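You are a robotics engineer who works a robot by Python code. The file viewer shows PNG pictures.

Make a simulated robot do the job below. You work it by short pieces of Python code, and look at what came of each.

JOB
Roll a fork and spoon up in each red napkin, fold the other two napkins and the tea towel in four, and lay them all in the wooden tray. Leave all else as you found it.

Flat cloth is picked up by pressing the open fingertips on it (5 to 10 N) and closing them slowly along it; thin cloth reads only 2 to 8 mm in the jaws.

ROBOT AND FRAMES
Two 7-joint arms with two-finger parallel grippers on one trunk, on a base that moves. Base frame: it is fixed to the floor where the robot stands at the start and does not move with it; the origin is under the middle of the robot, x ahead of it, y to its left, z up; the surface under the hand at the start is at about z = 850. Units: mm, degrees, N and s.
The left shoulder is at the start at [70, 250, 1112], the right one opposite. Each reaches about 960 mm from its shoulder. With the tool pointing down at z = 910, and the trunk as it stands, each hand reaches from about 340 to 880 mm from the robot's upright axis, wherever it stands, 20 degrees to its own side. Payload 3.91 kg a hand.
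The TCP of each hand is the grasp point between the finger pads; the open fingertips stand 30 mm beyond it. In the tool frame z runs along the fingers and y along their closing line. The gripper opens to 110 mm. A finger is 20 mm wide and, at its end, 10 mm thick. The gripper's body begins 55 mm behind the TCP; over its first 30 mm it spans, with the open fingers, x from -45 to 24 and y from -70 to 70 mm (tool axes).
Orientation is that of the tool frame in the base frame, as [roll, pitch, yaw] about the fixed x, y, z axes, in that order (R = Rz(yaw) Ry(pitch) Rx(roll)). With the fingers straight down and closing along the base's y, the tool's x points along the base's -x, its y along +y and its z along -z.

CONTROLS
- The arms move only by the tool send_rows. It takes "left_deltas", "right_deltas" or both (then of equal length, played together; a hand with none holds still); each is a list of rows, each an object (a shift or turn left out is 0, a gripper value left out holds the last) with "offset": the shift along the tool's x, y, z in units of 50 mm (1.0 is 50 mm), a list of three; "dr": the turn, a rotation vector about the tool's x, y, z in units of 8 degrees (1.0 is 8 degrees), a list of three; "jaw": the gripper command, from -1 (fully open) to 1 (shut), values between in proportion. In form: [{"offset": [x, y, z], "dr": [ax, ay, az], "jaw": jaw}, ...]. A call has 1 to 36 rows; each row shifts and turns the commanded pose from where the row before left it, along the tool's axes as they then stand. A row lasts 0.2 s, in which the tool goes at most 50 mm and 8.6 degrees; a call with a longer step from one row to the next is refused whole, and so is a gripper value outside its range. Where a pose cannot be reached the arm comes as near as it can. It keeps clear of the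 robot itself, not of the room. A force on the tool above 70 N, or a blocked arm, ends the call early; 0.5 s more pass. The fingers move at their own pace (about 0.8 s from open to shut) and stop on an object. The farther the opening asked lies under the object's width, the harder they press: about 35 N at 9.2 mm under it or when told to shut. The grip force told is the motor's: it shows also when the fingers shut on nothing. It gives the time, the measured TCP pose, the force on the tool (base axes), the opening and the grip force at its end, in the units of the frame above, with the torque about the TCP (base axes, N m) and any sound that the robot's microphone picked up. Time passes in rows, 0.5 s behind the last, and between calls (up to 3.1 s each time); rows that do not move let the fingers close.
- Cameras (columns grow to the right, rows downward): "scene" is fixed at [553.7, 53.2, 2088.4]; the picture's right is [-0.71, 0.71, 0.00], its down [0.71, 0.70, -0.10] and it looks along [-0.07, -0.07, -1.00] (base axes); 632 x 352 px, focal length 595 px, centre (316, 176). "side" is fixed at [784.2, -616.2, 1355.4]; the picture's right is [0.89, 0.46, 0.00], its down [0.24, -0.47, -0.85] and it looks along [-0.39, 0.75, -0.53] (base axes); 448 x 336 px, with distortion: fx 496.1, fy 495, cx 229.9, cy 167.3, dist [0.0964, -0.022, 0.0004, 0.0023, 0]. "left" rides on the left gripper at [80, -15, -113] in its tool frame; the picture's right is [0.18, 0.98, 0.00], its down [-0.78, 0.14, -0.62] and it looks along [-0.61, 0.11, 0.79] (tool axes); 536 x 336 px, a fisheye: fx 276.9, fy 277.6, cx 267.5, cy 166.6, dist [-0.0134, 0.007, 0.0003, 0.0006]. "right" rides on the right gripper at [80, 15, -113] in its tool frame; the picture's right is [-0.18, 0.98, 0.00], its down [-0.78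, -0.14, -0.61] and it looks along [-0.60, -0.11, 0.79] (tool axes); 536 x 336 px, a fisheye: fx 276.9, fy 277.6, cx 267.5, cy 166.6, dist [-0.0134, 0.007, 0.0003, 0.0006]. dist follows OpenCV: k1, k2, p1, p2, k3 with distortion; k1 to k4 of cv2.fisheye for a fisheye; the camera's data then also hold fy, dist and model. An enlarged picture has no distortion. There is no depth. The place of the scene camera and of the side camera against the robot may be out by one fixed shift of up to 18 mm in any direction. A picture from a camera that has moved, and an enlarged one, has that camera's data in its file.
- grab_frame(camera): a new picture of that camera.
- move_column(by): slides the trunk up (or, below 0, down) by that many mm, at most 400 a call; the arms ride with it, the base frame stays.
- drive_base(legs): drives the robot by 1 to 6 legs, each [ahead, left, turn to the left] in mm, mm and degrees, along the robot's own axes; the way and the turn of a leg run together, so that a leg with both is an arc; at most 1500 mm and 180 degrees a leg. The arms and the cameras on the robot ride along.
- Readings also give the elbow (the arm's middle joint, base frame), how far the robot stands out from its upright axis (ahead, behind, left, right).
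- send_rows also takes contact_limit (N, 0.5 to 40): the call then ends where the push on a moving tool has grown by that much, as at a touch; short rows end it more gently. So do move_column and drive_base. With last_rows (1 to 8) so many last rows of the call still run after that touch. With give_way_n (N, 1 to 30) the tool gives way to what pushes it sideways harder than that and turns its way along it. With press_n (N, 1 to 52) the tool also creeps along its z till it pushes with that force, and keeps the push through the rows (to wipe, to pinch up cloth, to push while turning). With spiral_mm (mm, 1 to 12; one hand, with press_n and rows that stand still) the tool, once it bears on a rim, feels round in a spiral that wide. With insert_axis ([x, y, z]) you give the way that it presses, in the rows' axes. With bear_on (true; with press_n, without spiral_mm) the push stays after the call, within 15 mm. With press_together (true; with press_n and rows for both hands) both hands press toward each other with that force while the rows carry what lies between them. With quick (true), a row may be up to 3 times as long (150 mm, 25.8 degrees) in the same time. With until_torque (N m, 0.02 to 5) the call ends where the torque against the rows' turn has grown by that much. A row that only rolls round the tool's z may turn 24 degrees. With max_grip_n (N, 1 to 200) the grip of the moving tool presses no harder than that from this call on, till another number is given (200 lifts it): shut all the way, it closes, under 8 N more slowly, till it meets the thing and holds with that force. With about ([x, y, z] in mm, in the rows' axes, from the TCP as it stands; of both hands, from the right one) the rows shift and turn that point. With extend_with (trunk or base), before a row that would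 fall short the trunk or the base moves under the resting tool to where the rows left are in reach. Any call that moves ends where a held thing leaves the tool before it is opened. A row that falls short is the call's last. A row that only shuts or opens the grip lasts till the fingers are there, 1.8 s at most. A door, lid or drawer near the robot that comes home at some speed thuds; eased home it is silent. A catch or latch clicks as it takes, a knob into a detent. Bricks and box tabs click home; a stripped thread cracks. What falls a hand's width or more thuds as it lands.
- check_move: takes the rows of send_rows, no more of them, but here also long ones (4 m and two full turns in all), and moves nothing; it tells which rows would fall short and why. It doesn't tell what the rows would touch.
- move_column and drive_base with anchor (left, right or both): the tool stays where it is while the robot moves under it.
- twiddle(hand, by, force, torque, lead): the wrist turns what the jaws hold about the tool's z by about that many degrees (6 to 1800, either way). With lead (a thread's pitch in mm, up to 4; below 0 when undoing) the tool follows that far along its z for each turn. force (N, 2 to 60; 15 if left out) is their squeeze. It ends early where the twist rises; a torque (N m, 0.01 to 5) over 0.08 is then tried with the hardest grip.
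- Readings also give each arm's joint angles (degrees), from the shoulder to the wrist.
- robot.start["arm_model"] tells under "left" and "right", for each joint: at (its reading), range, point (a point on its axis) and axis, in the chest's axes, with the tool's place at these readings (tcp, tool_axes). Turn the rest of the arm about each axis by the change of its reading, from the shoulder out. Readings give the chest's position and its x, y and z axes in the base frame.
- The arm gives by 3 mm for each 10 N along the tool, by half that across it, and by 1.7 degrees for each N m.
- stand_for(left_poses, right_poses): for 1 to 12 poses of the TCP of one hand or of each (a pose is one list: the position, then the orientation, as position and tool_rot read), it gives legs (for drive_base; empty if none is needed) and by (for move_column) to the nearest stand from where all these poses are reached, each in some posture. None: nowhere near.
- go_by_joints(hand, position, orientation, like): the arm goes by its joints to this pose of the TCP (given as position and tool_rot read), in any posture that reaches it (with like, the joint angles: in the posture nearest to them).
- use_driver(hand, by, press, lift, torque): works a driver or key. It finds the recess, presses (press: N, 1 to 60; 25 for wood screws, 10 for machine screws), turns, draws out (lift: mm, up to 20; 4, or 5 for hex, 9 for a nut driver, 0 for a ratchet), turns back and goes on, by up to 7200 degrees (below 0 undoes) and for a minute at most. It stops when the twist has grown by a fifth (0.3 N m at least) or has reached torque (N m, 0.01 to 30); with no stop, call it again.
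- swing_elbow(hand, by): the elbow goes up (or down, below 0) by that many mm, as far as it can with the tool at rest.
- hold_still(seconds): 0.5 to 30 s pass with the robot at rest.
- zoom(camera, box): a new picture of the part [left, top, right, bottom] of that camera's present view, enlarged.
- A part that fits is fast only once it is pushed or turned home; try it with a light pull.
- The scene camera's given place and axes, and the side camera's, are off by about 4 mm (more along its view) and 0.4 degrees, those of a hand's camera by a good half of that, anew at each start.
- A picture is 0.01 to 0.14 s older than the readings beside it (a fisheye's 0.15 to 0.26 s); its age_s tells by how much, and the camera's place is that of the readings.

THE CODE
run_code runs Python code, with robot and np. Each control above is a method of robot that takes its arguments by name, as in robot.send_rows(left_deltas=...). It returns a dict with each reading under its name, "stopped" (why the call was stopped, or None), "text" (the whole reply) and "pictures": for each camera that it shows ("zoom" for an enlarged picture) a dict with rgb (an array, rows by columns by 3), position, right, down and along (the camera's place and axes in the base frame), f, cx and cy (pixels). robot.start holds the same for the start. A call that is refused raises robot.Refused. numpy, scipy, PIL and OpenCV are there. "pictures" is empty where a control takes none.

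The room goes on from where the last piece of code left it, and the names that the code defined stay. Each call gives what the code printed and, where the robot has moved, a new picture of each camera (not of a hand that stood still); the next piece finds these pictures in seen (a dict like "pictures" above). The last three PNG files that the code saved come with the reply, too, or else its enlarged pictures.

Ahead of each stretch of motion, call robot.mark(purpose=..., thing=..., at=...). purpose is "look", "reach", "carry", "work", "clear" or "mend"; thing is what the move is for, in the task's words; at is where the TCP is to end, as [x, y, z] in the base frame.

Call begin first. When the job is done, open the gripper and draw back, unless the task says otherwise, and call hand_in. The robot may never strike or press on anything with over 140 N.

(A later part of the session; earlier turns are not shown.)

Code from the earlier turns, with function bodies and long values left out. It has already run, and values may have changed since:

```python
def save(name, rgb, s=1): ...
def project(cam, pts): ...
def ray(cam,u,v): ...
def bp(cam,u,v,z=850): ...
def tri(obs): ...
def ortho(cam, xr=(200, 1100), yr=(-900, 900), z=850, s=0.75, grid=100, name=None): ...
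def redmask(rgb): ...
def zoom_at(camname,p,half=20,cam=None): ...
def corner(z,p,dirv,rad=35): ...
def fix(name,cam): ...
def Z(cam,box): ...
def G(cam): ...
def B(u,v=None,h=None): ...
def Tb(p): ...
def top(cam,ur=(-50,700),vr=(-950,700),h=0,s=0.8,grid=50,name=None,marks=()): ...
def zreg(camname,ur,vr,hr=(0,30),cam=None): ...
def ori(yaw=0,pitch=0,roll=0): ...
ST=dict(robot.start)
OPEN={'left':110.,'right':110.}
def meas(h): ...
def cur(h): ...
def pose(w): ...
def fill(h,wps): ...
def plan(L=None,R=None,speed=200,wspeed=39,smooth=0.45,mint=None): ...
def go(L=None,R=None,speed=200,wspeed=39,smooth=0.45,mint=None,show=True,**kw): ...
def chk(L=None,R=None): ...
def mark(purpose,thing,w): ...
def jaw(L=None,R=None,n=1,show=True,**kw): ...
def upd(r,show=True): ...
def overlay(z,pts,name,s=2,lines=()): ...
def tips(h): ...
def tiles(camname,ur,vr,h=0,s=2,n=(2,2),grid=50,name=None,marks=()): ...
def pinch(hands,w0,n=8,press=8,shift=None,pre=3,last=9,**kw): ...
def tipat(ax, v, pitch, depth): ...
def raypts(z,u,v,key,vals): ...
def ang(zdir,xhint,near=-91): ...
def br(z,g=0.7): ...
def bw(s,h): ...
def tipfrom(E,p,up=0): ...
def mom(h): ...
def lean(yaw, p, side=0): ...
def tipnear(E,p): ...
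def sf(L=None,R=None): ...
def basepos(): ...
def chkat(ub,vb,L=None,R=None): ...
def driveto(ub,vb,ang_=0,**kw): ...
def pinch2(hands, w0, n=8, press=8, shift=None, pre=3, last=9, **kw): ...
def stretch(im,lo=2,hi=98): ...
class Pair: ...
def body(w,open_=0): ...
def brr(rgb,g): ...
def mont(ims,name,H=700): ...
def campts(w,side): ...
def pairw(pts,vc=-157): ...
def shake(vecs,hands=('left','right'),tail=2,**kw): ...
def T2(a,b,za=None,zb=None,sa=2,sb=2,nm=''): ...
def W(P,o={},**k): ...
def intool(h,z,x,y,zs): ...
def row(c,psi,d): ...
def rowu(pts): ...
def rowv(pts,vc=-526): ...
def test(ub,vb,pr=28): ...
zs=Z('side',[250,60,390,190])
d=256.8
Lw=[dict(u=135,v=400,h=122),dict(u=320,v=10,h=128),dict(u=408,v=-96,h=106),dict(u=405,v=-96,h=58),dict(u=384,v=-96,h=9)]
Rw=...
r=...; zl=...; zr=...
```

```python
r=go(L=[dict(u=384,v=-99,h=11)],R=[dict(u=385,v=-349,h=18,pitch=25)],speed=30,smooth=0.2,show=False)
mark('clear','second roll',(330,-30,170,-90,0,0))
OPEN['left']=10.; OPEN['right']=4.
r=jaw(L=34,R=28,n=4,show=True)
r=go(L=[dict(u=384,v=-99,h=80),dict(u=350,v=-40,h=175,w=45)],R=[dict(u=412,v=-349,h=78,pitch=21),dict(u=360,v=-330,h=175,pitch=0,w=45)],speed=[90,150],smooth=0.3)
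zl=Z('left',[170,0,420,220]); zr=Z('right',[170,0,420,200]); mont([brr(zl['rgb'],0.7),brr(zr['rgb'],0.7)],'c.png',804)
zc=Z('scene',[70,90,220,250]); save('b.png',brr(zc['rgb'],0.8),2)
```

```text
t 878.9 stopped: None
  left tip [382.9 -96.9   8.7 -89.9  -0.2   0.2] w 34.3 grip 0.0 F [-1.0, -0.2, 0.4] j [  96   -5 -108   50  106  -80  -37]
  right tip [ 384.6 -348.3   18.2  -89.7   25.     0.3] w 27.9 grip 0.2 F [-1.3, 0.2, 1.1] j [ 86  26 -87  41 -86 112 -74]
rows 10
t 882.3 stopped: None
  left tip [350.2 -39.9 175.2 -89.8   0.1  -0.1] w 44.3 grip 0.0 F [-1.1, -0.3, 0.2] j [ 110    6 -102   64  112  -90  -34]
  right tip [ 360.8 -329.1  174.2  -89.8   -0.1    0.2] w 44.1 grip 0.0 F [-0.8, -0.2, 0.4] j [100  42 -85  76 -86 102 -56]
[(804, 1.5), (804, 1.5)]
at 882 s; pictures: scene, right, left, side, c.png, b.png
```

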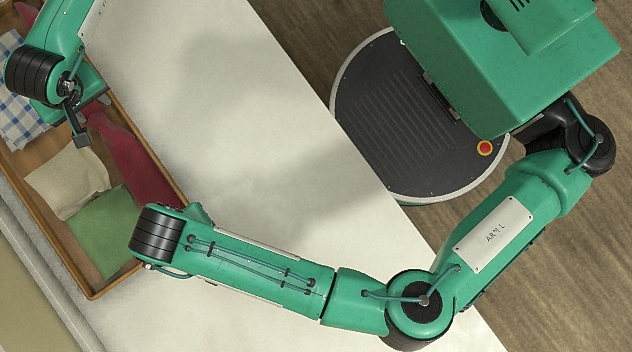

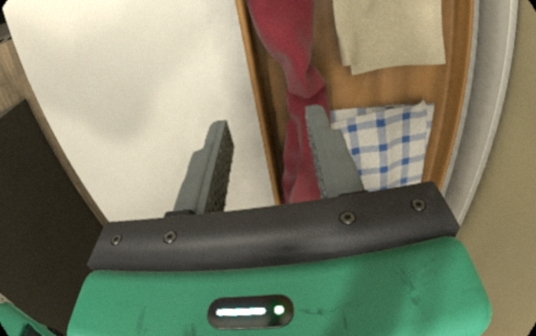

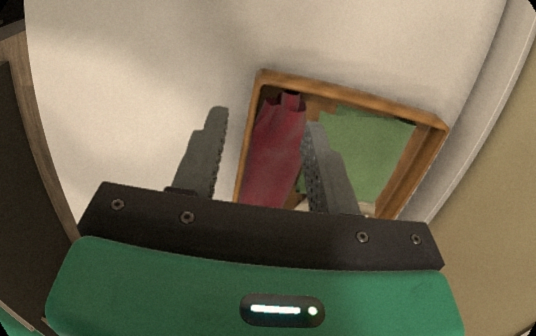

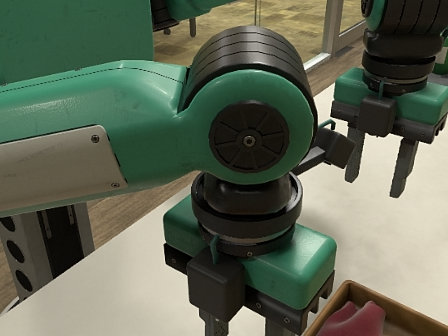

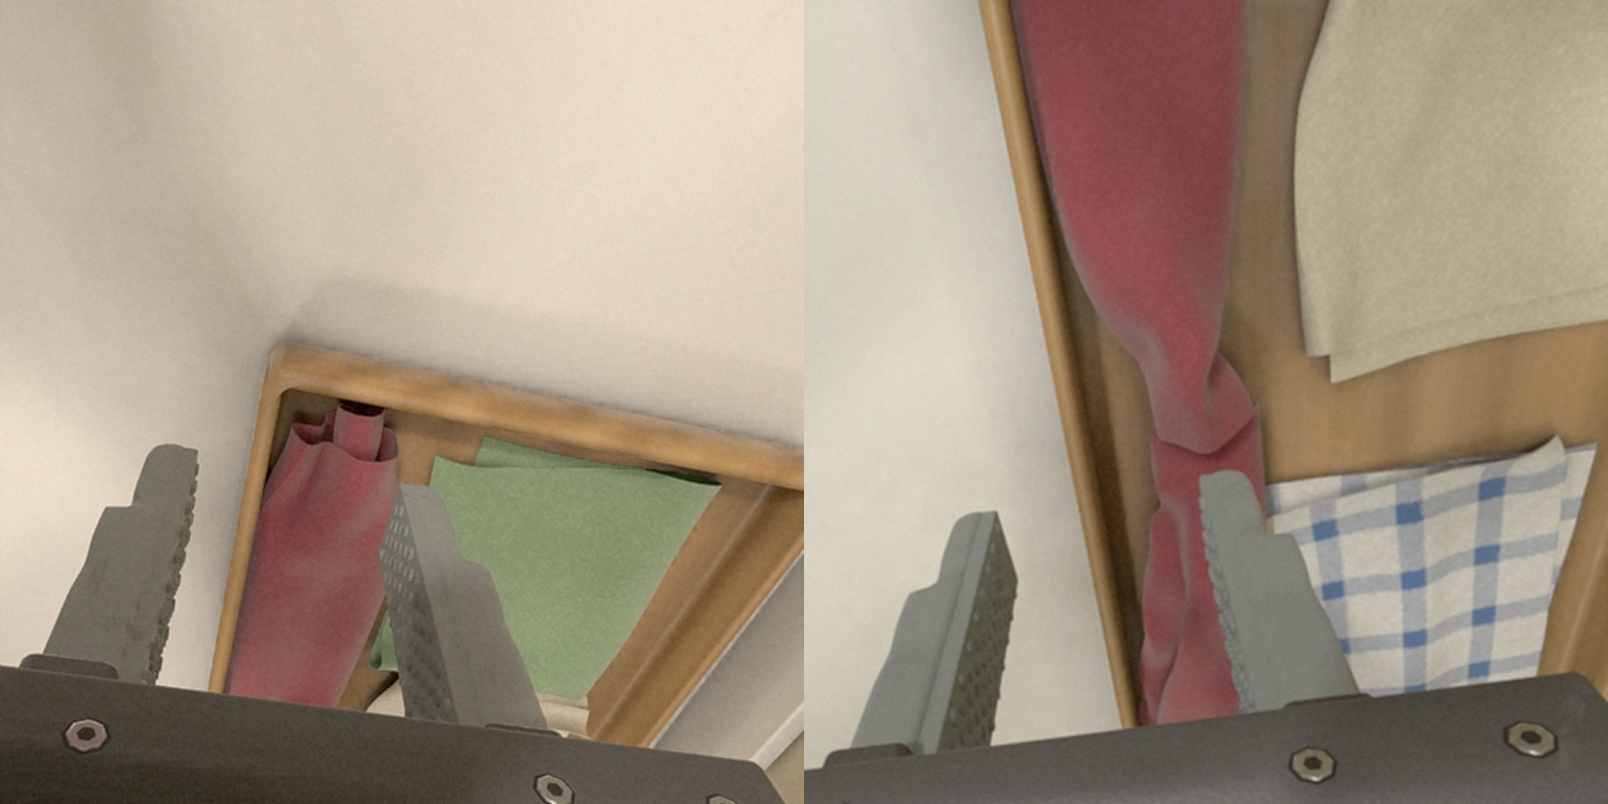

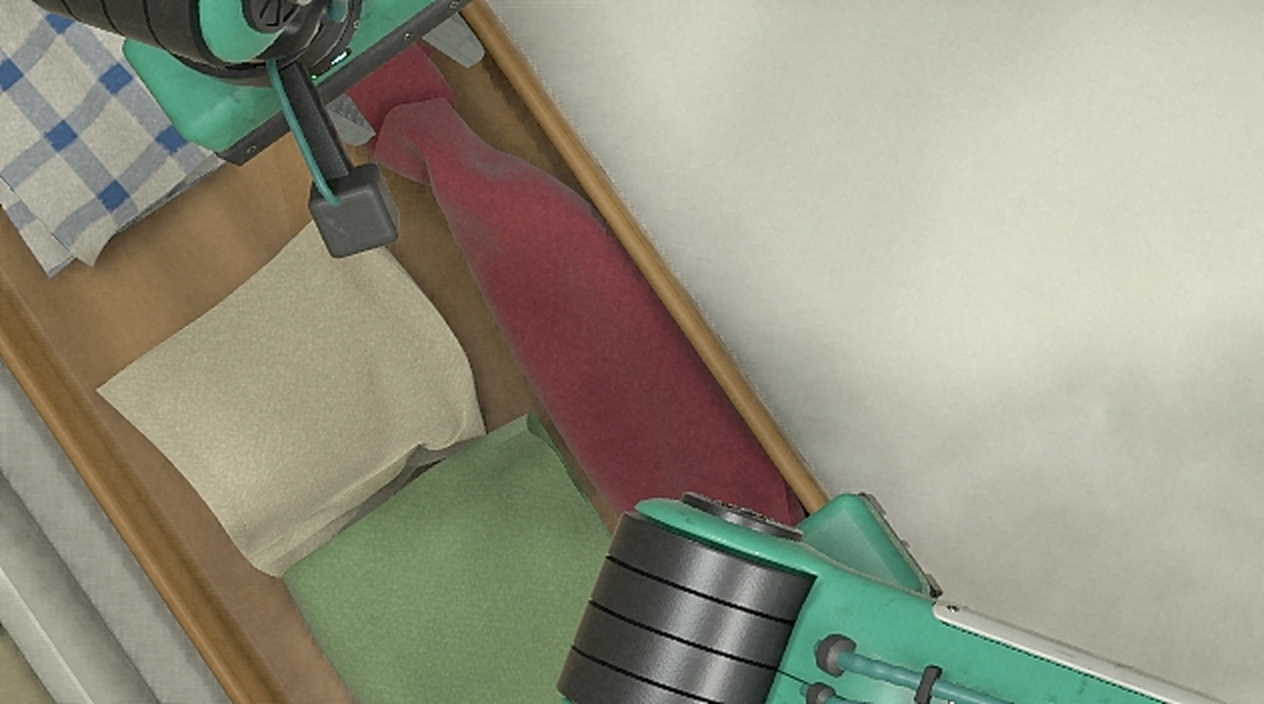

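```python
zc=zreg('scene',(420,600),(-380,-215),(0,40)); save('a.png',zc['rgb'],2)
zl=Z('left',[290,165,400,225]); zl2=Z('left',[245,80,320,140]); mont([brr(zl['rgb'],0.7),brr(zl2['rgb'],0.5)],'b.png',804)
zs=Z('side',[290,270,420,336]); save('c.png',brr(zs['rgb'],0.7),2)
```

```text
[(804, 1.5), (804, 1.5)]
at 882 s; pictures: a.png, b.png, c.png
```

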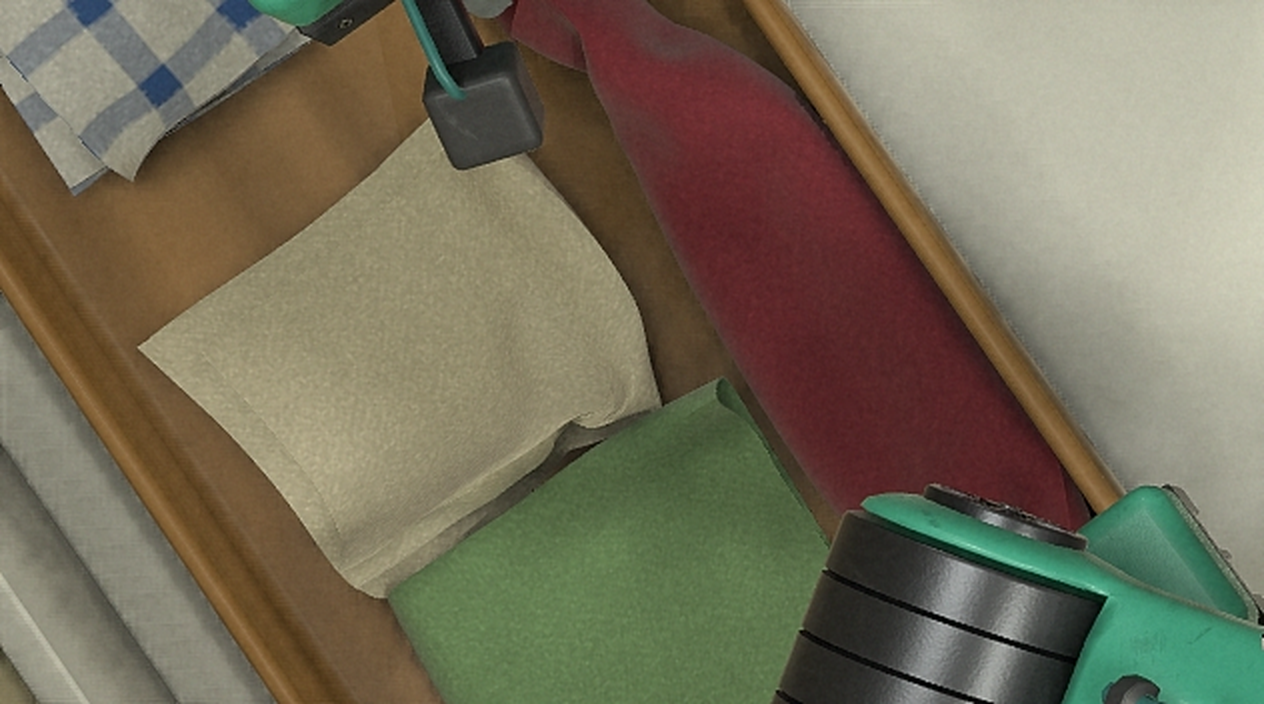

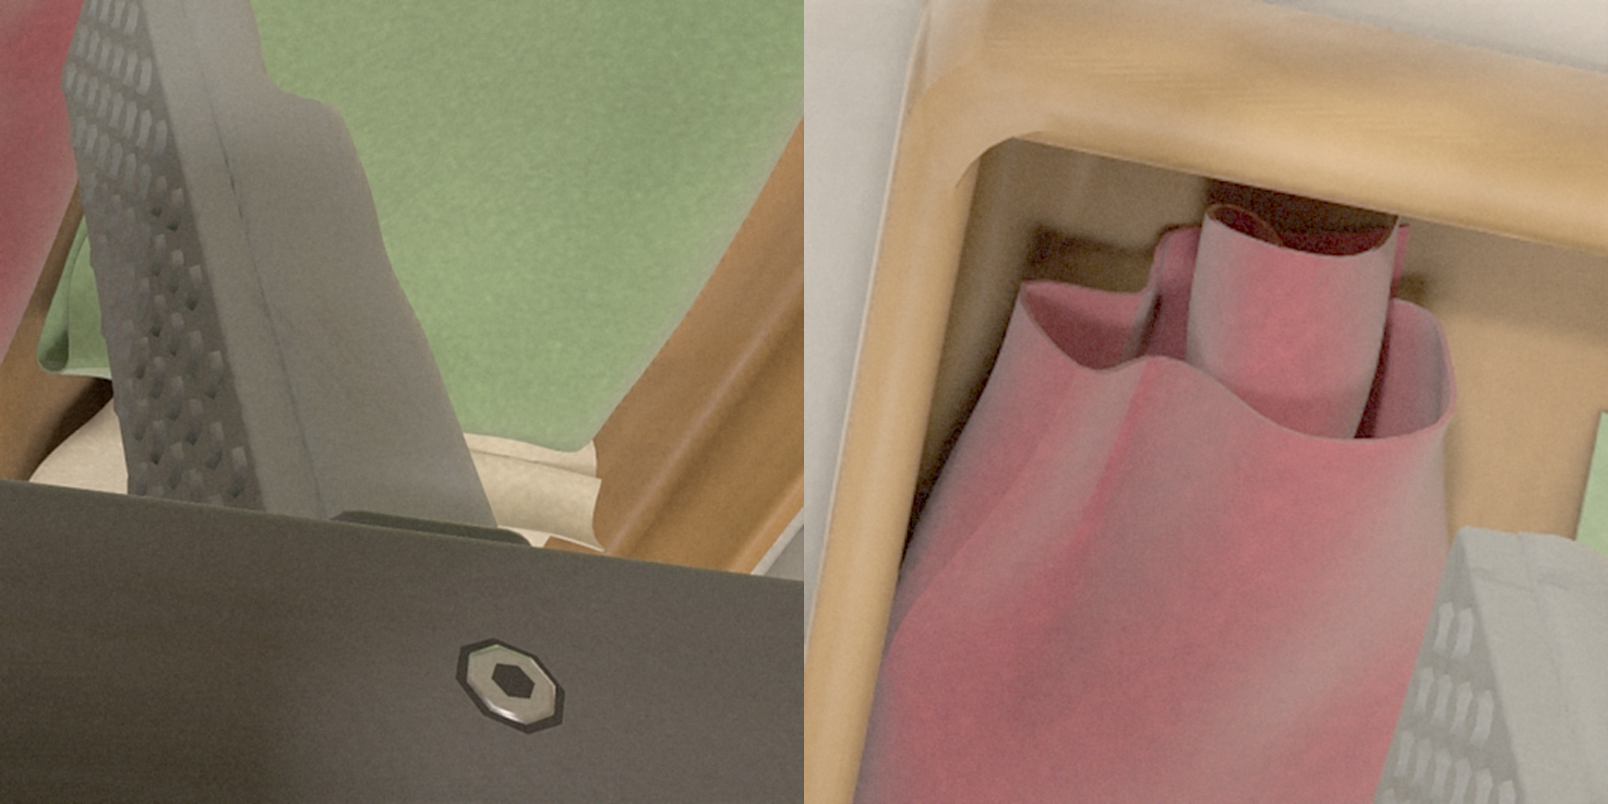

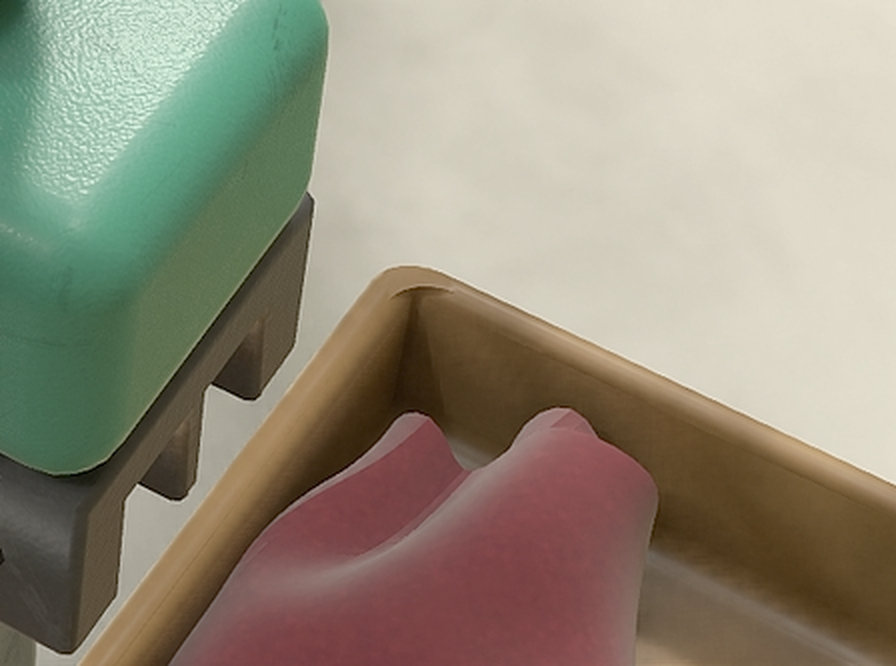

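```python
Rw=[dict(u=490,v=-262,h=105,w=60),dict(u=518,v=-250,h=55,pitch=0,w=66),dict(h=16)]
Lw=[dict(u=345,v=-20,h=175),dict(u=345,v=-15,h=175),None]
r=chk(R=Rw)
if 'every row' in r['text']:
    mark('work','cream napkin (press its fold flat)',(518,-250,9,-90,0,0))
    r=go(R=Rw,speed=[160,110,60],smooth=0.3,show=False)
    r=upd(robot.send_rows(right_deltas=[{'offset':[0,0,0]}]*5,press_n=12))
    mark('clear','cream napkin',(400,-380,170,-90,0,0))
    r=go(R=[dict(h=70),dict(u=440,v=-390,h=150,w=50)],speed=[110,170],smooth=0.3)
    zc=zreg('scene',(420,600),(-380,-215),(0,40)); save('a.png',zc['rgb'],2)
    zl=Z('left',[290,165,400,225]); zr=Z('right',[250,0,450,130]); mont([brr(zl['rgb'],0.7),brr(zr['rgb'],0.8)],'b.png',804)
```

```text
every row is in reach
t 886.8 stopped: None
  left tip [350.  -39.1 175.4 -89.8  -0.   -0.1] w 44.3 grip 0.0 F [-0.8, -0.3, 0.5] j [ 110    6 -102   64  112  -90  -34]
  right tip [ 519.2 -249.9    7.5  -89.7   -0.1   -0.2] w 66.2 grip 0.1 F [-0.2, 0.4, 3.2] j [ 88   2 -90   6 -90  88 -86]
rows 10
t 889.3 stopped: None
  left tip [350.4 -39.7 175.2 -89.8   0.1  -0.1] w 44.3 grip 0.0 F [-0.7, -0.4, 0.2] j [ 110    6 -102   64  112  -90  -34]
  right tip [ 436.1 -391.   148.2  -89.7    0.1   -0.1] w 51.1 grip 0.0 F [-0.5, -0.2, 0.4] j [ 99  35 -88  53 -88  99 -73]
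[(804, 1.5), (804, 1.5)]
at 889 s; pictures: scene, right, side, a.png, b.png
```

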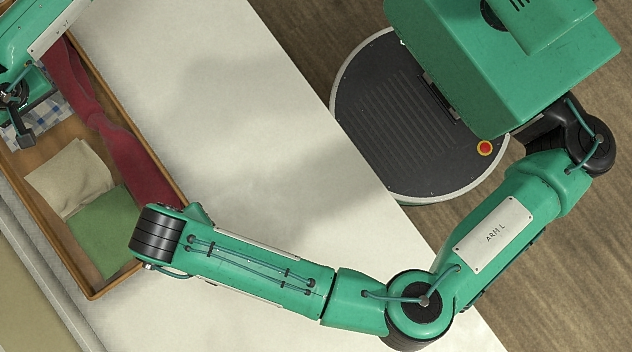

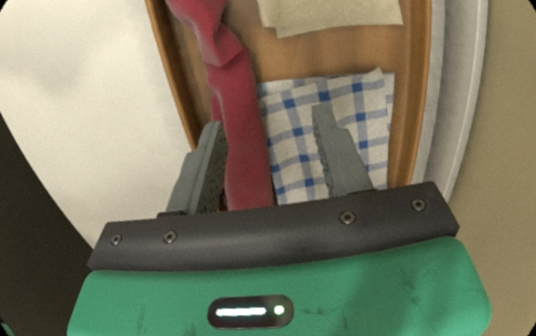

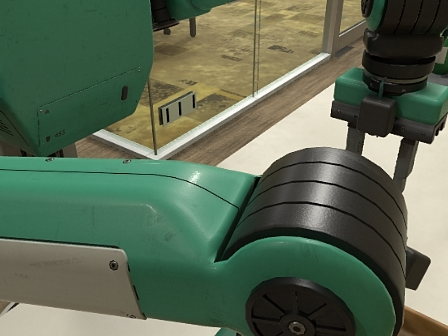

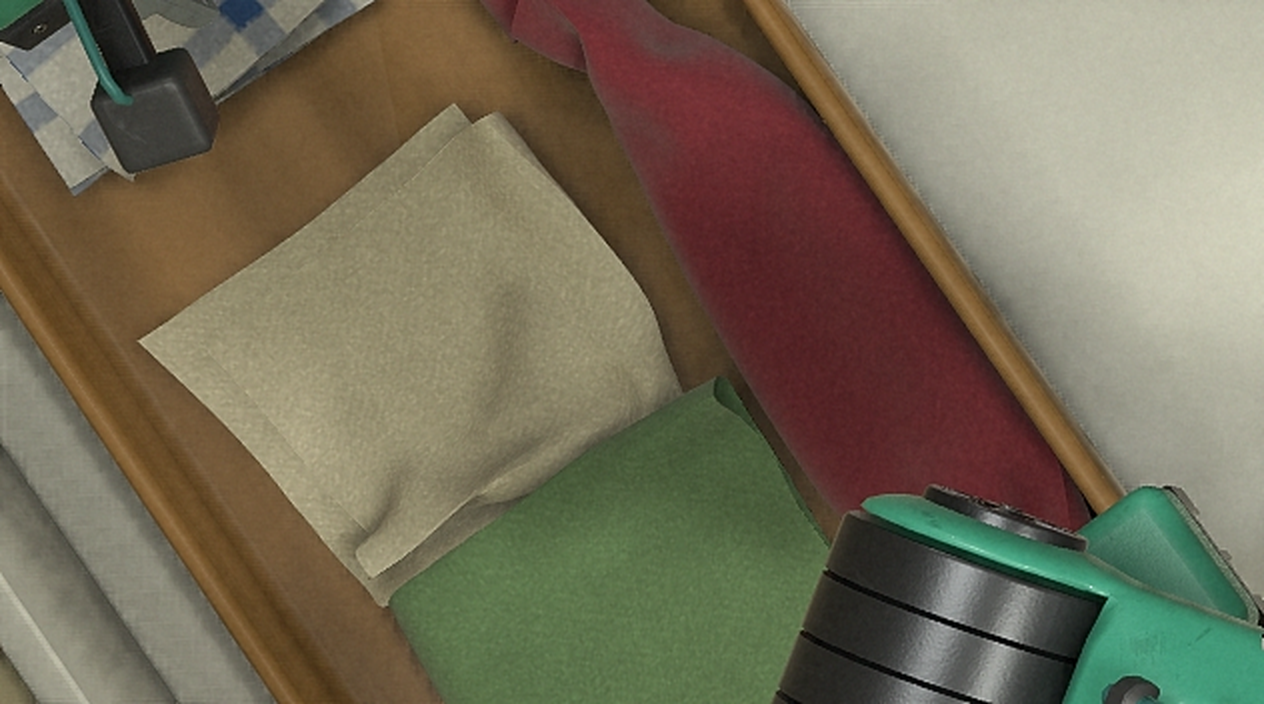

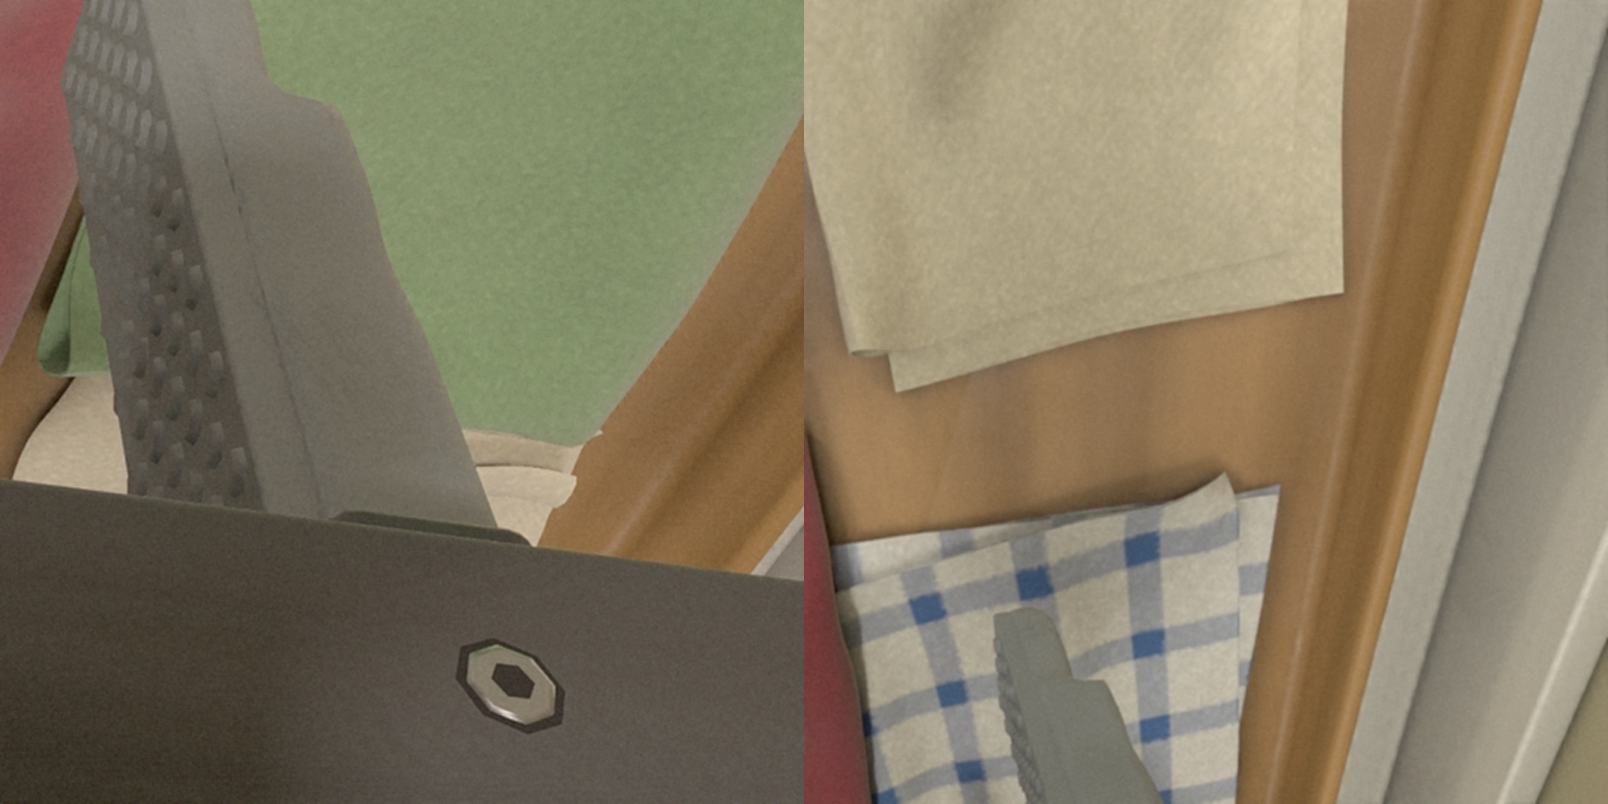

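```python
mark('clear','tray',(170,-300,230,-90,0,0))
Lw=[dict(u=190,v=170,h=230,w=100)]; Rw=[dict(u=160,v=-300,h=230,w=100)]
r=chk(L=Lw,R=Rw)
r=go(L=Lw,R=Rw,speed=190)
tiles('scene',(320,640),(-700,-40),10,2.2,(1,3),20,'a.png')
zr=zreg('right',(330,630),(-700,-380),(0,40)); zl=zreg('left',(330,630),(-400,-50),(0,40))
mont([brr(zl['rgb'],0.8),brr(zr['rgb'],0.8)],'b.png',804)
save('c.png',G('scene')['rgb'],2)
```

```text
every row is in reach
rows 11
t 892.6 stopped: None
  left tip [191.1 170.8 230.  -90.1  -0.3  -0. ] w 98.3 grip 0.0 F [-0.7, 0.0, 0.2] j [ 122   43 -100  108  115  -94  -26]
  right tip [ 159.4 -299.5  229.7  -89.8   -0.1    0. ] w 98.4 grip 0.0 F [-0.7, -0.1, 0.3] j [107  58 -80 114 -71 108 -31]
[(804, 1.5), (804, 1.5)]
at 893 s; pictures: scene, right, left, side, a.png, b.png, c.png
```

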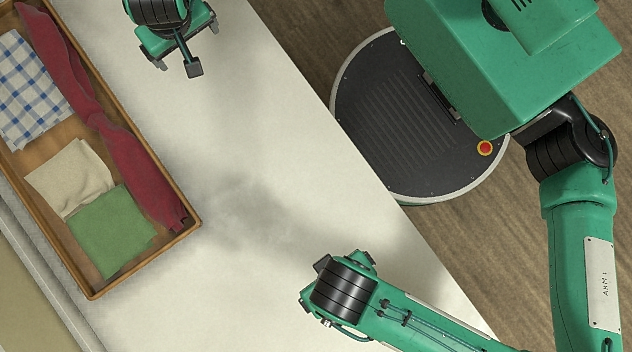

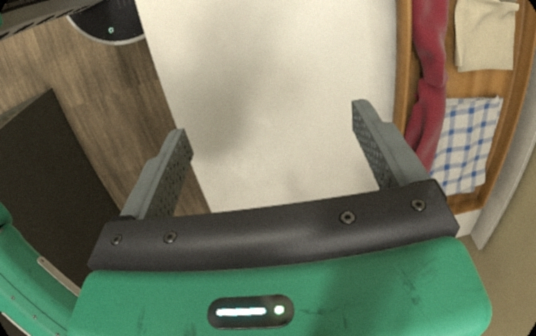

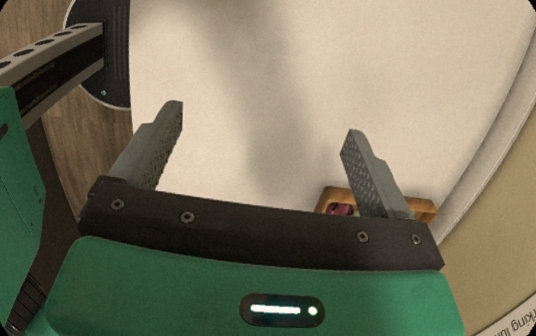

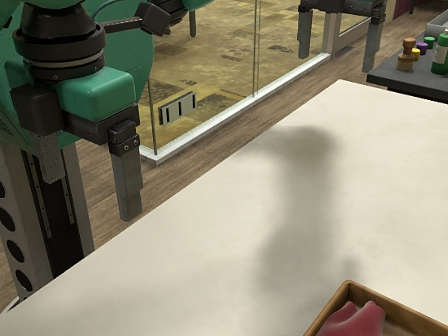

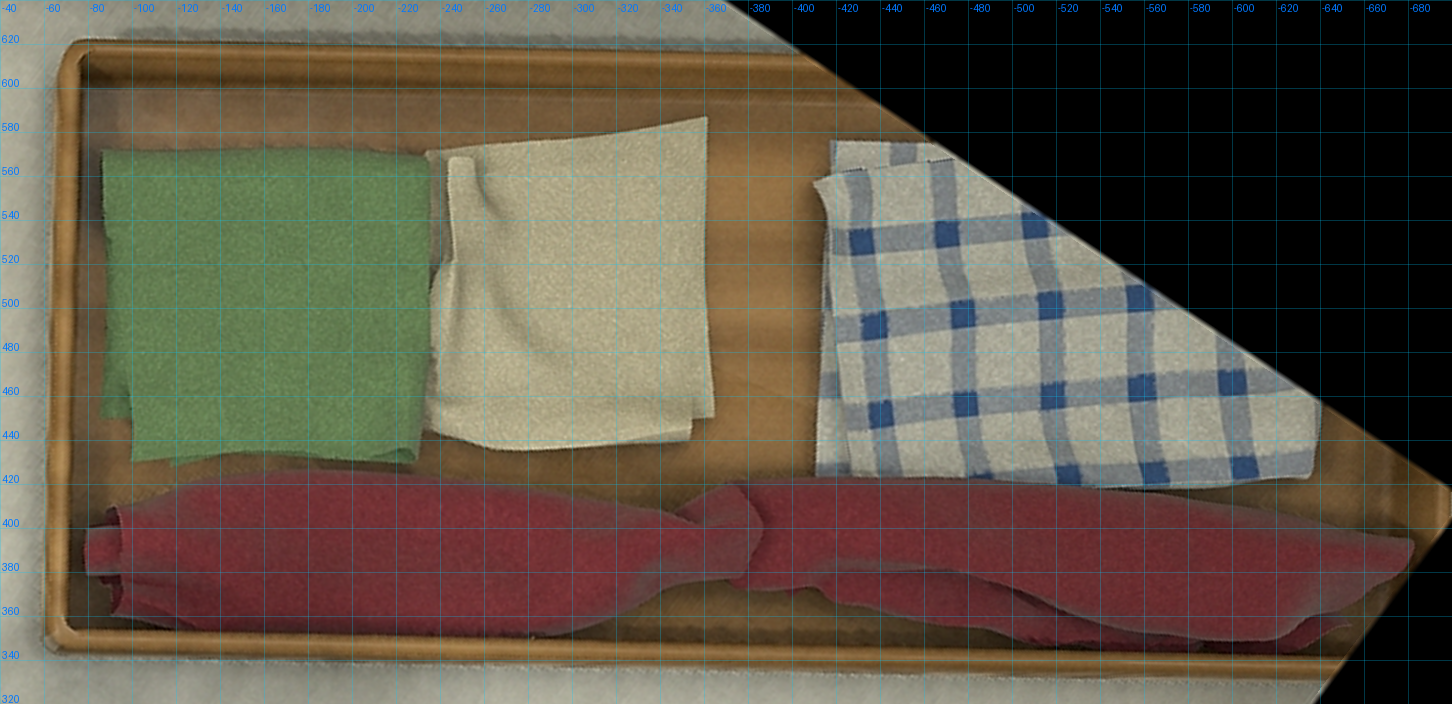

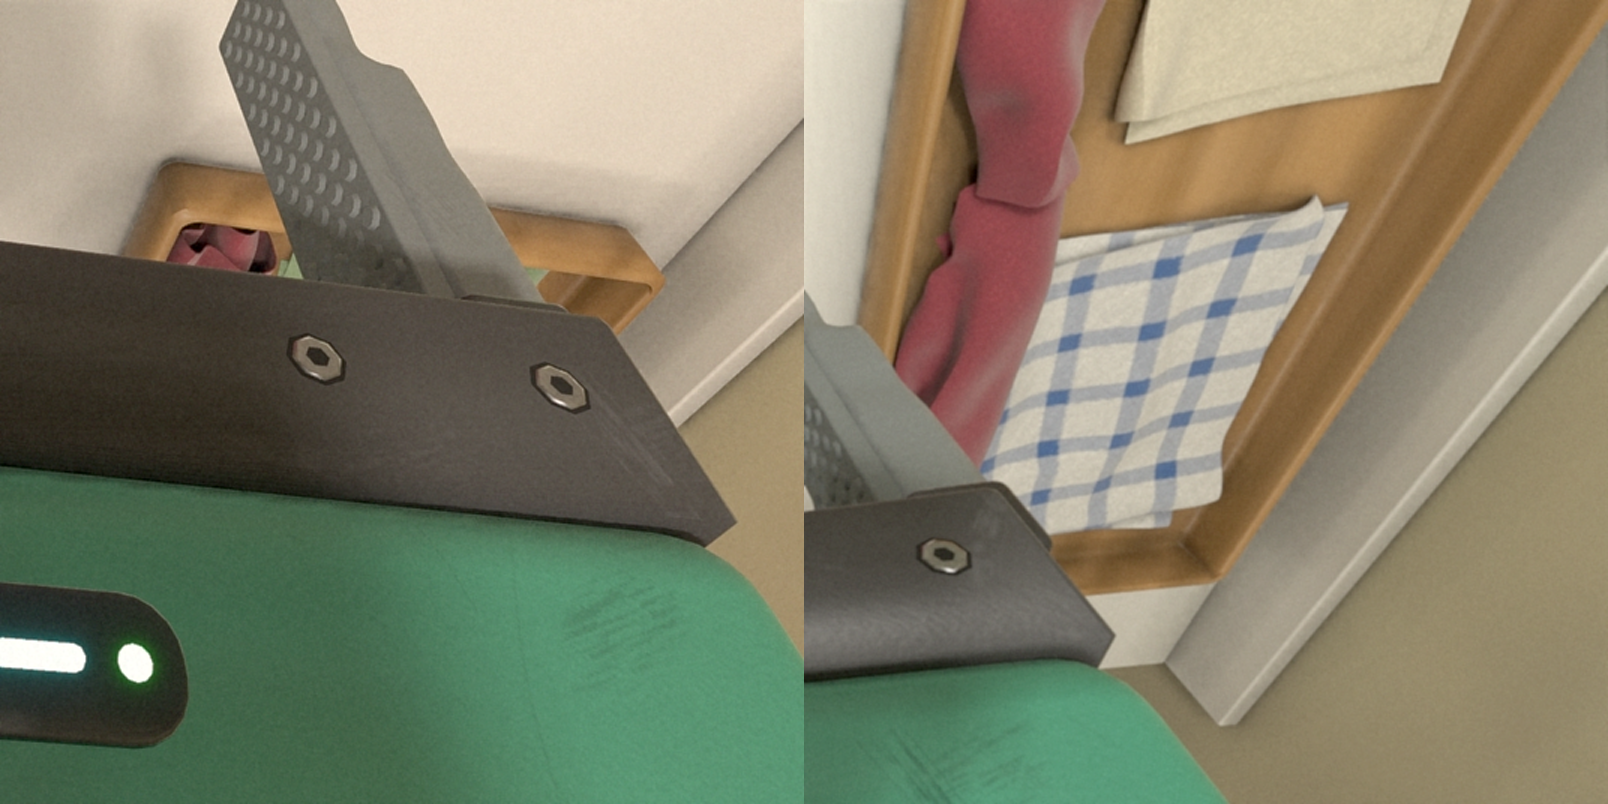

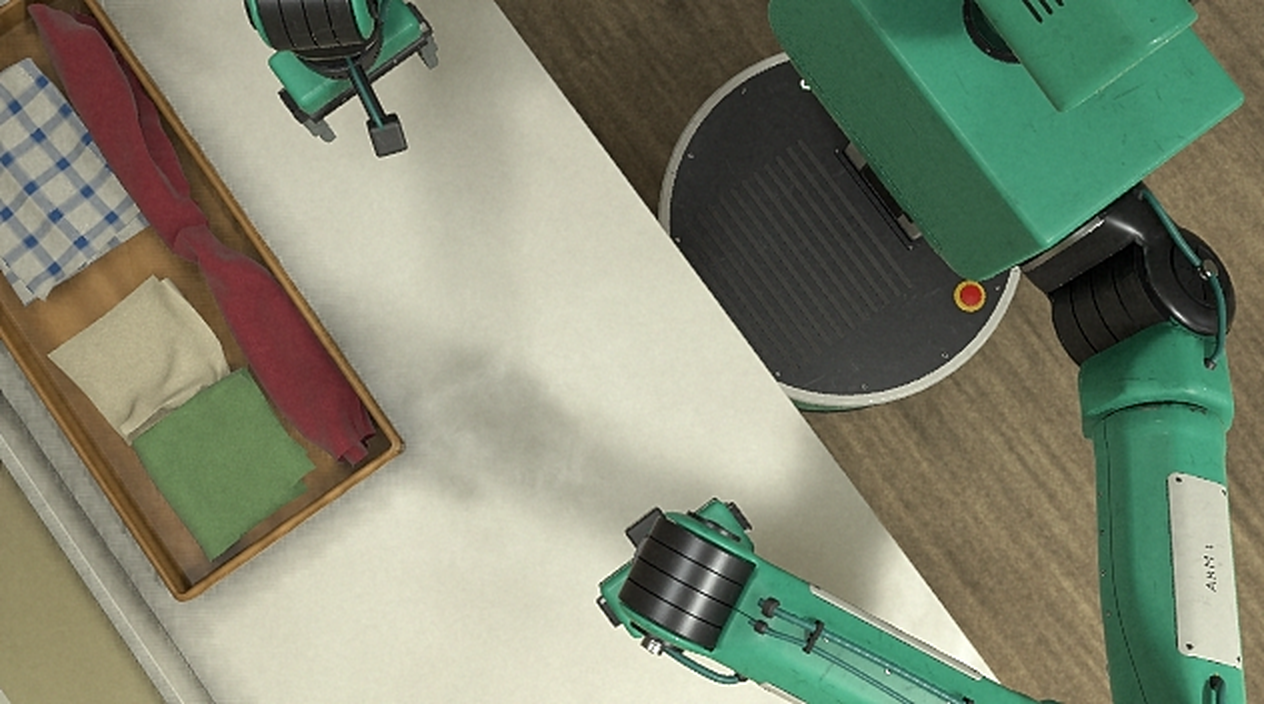

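Request:
hand_in()

```text
Handed in.
```

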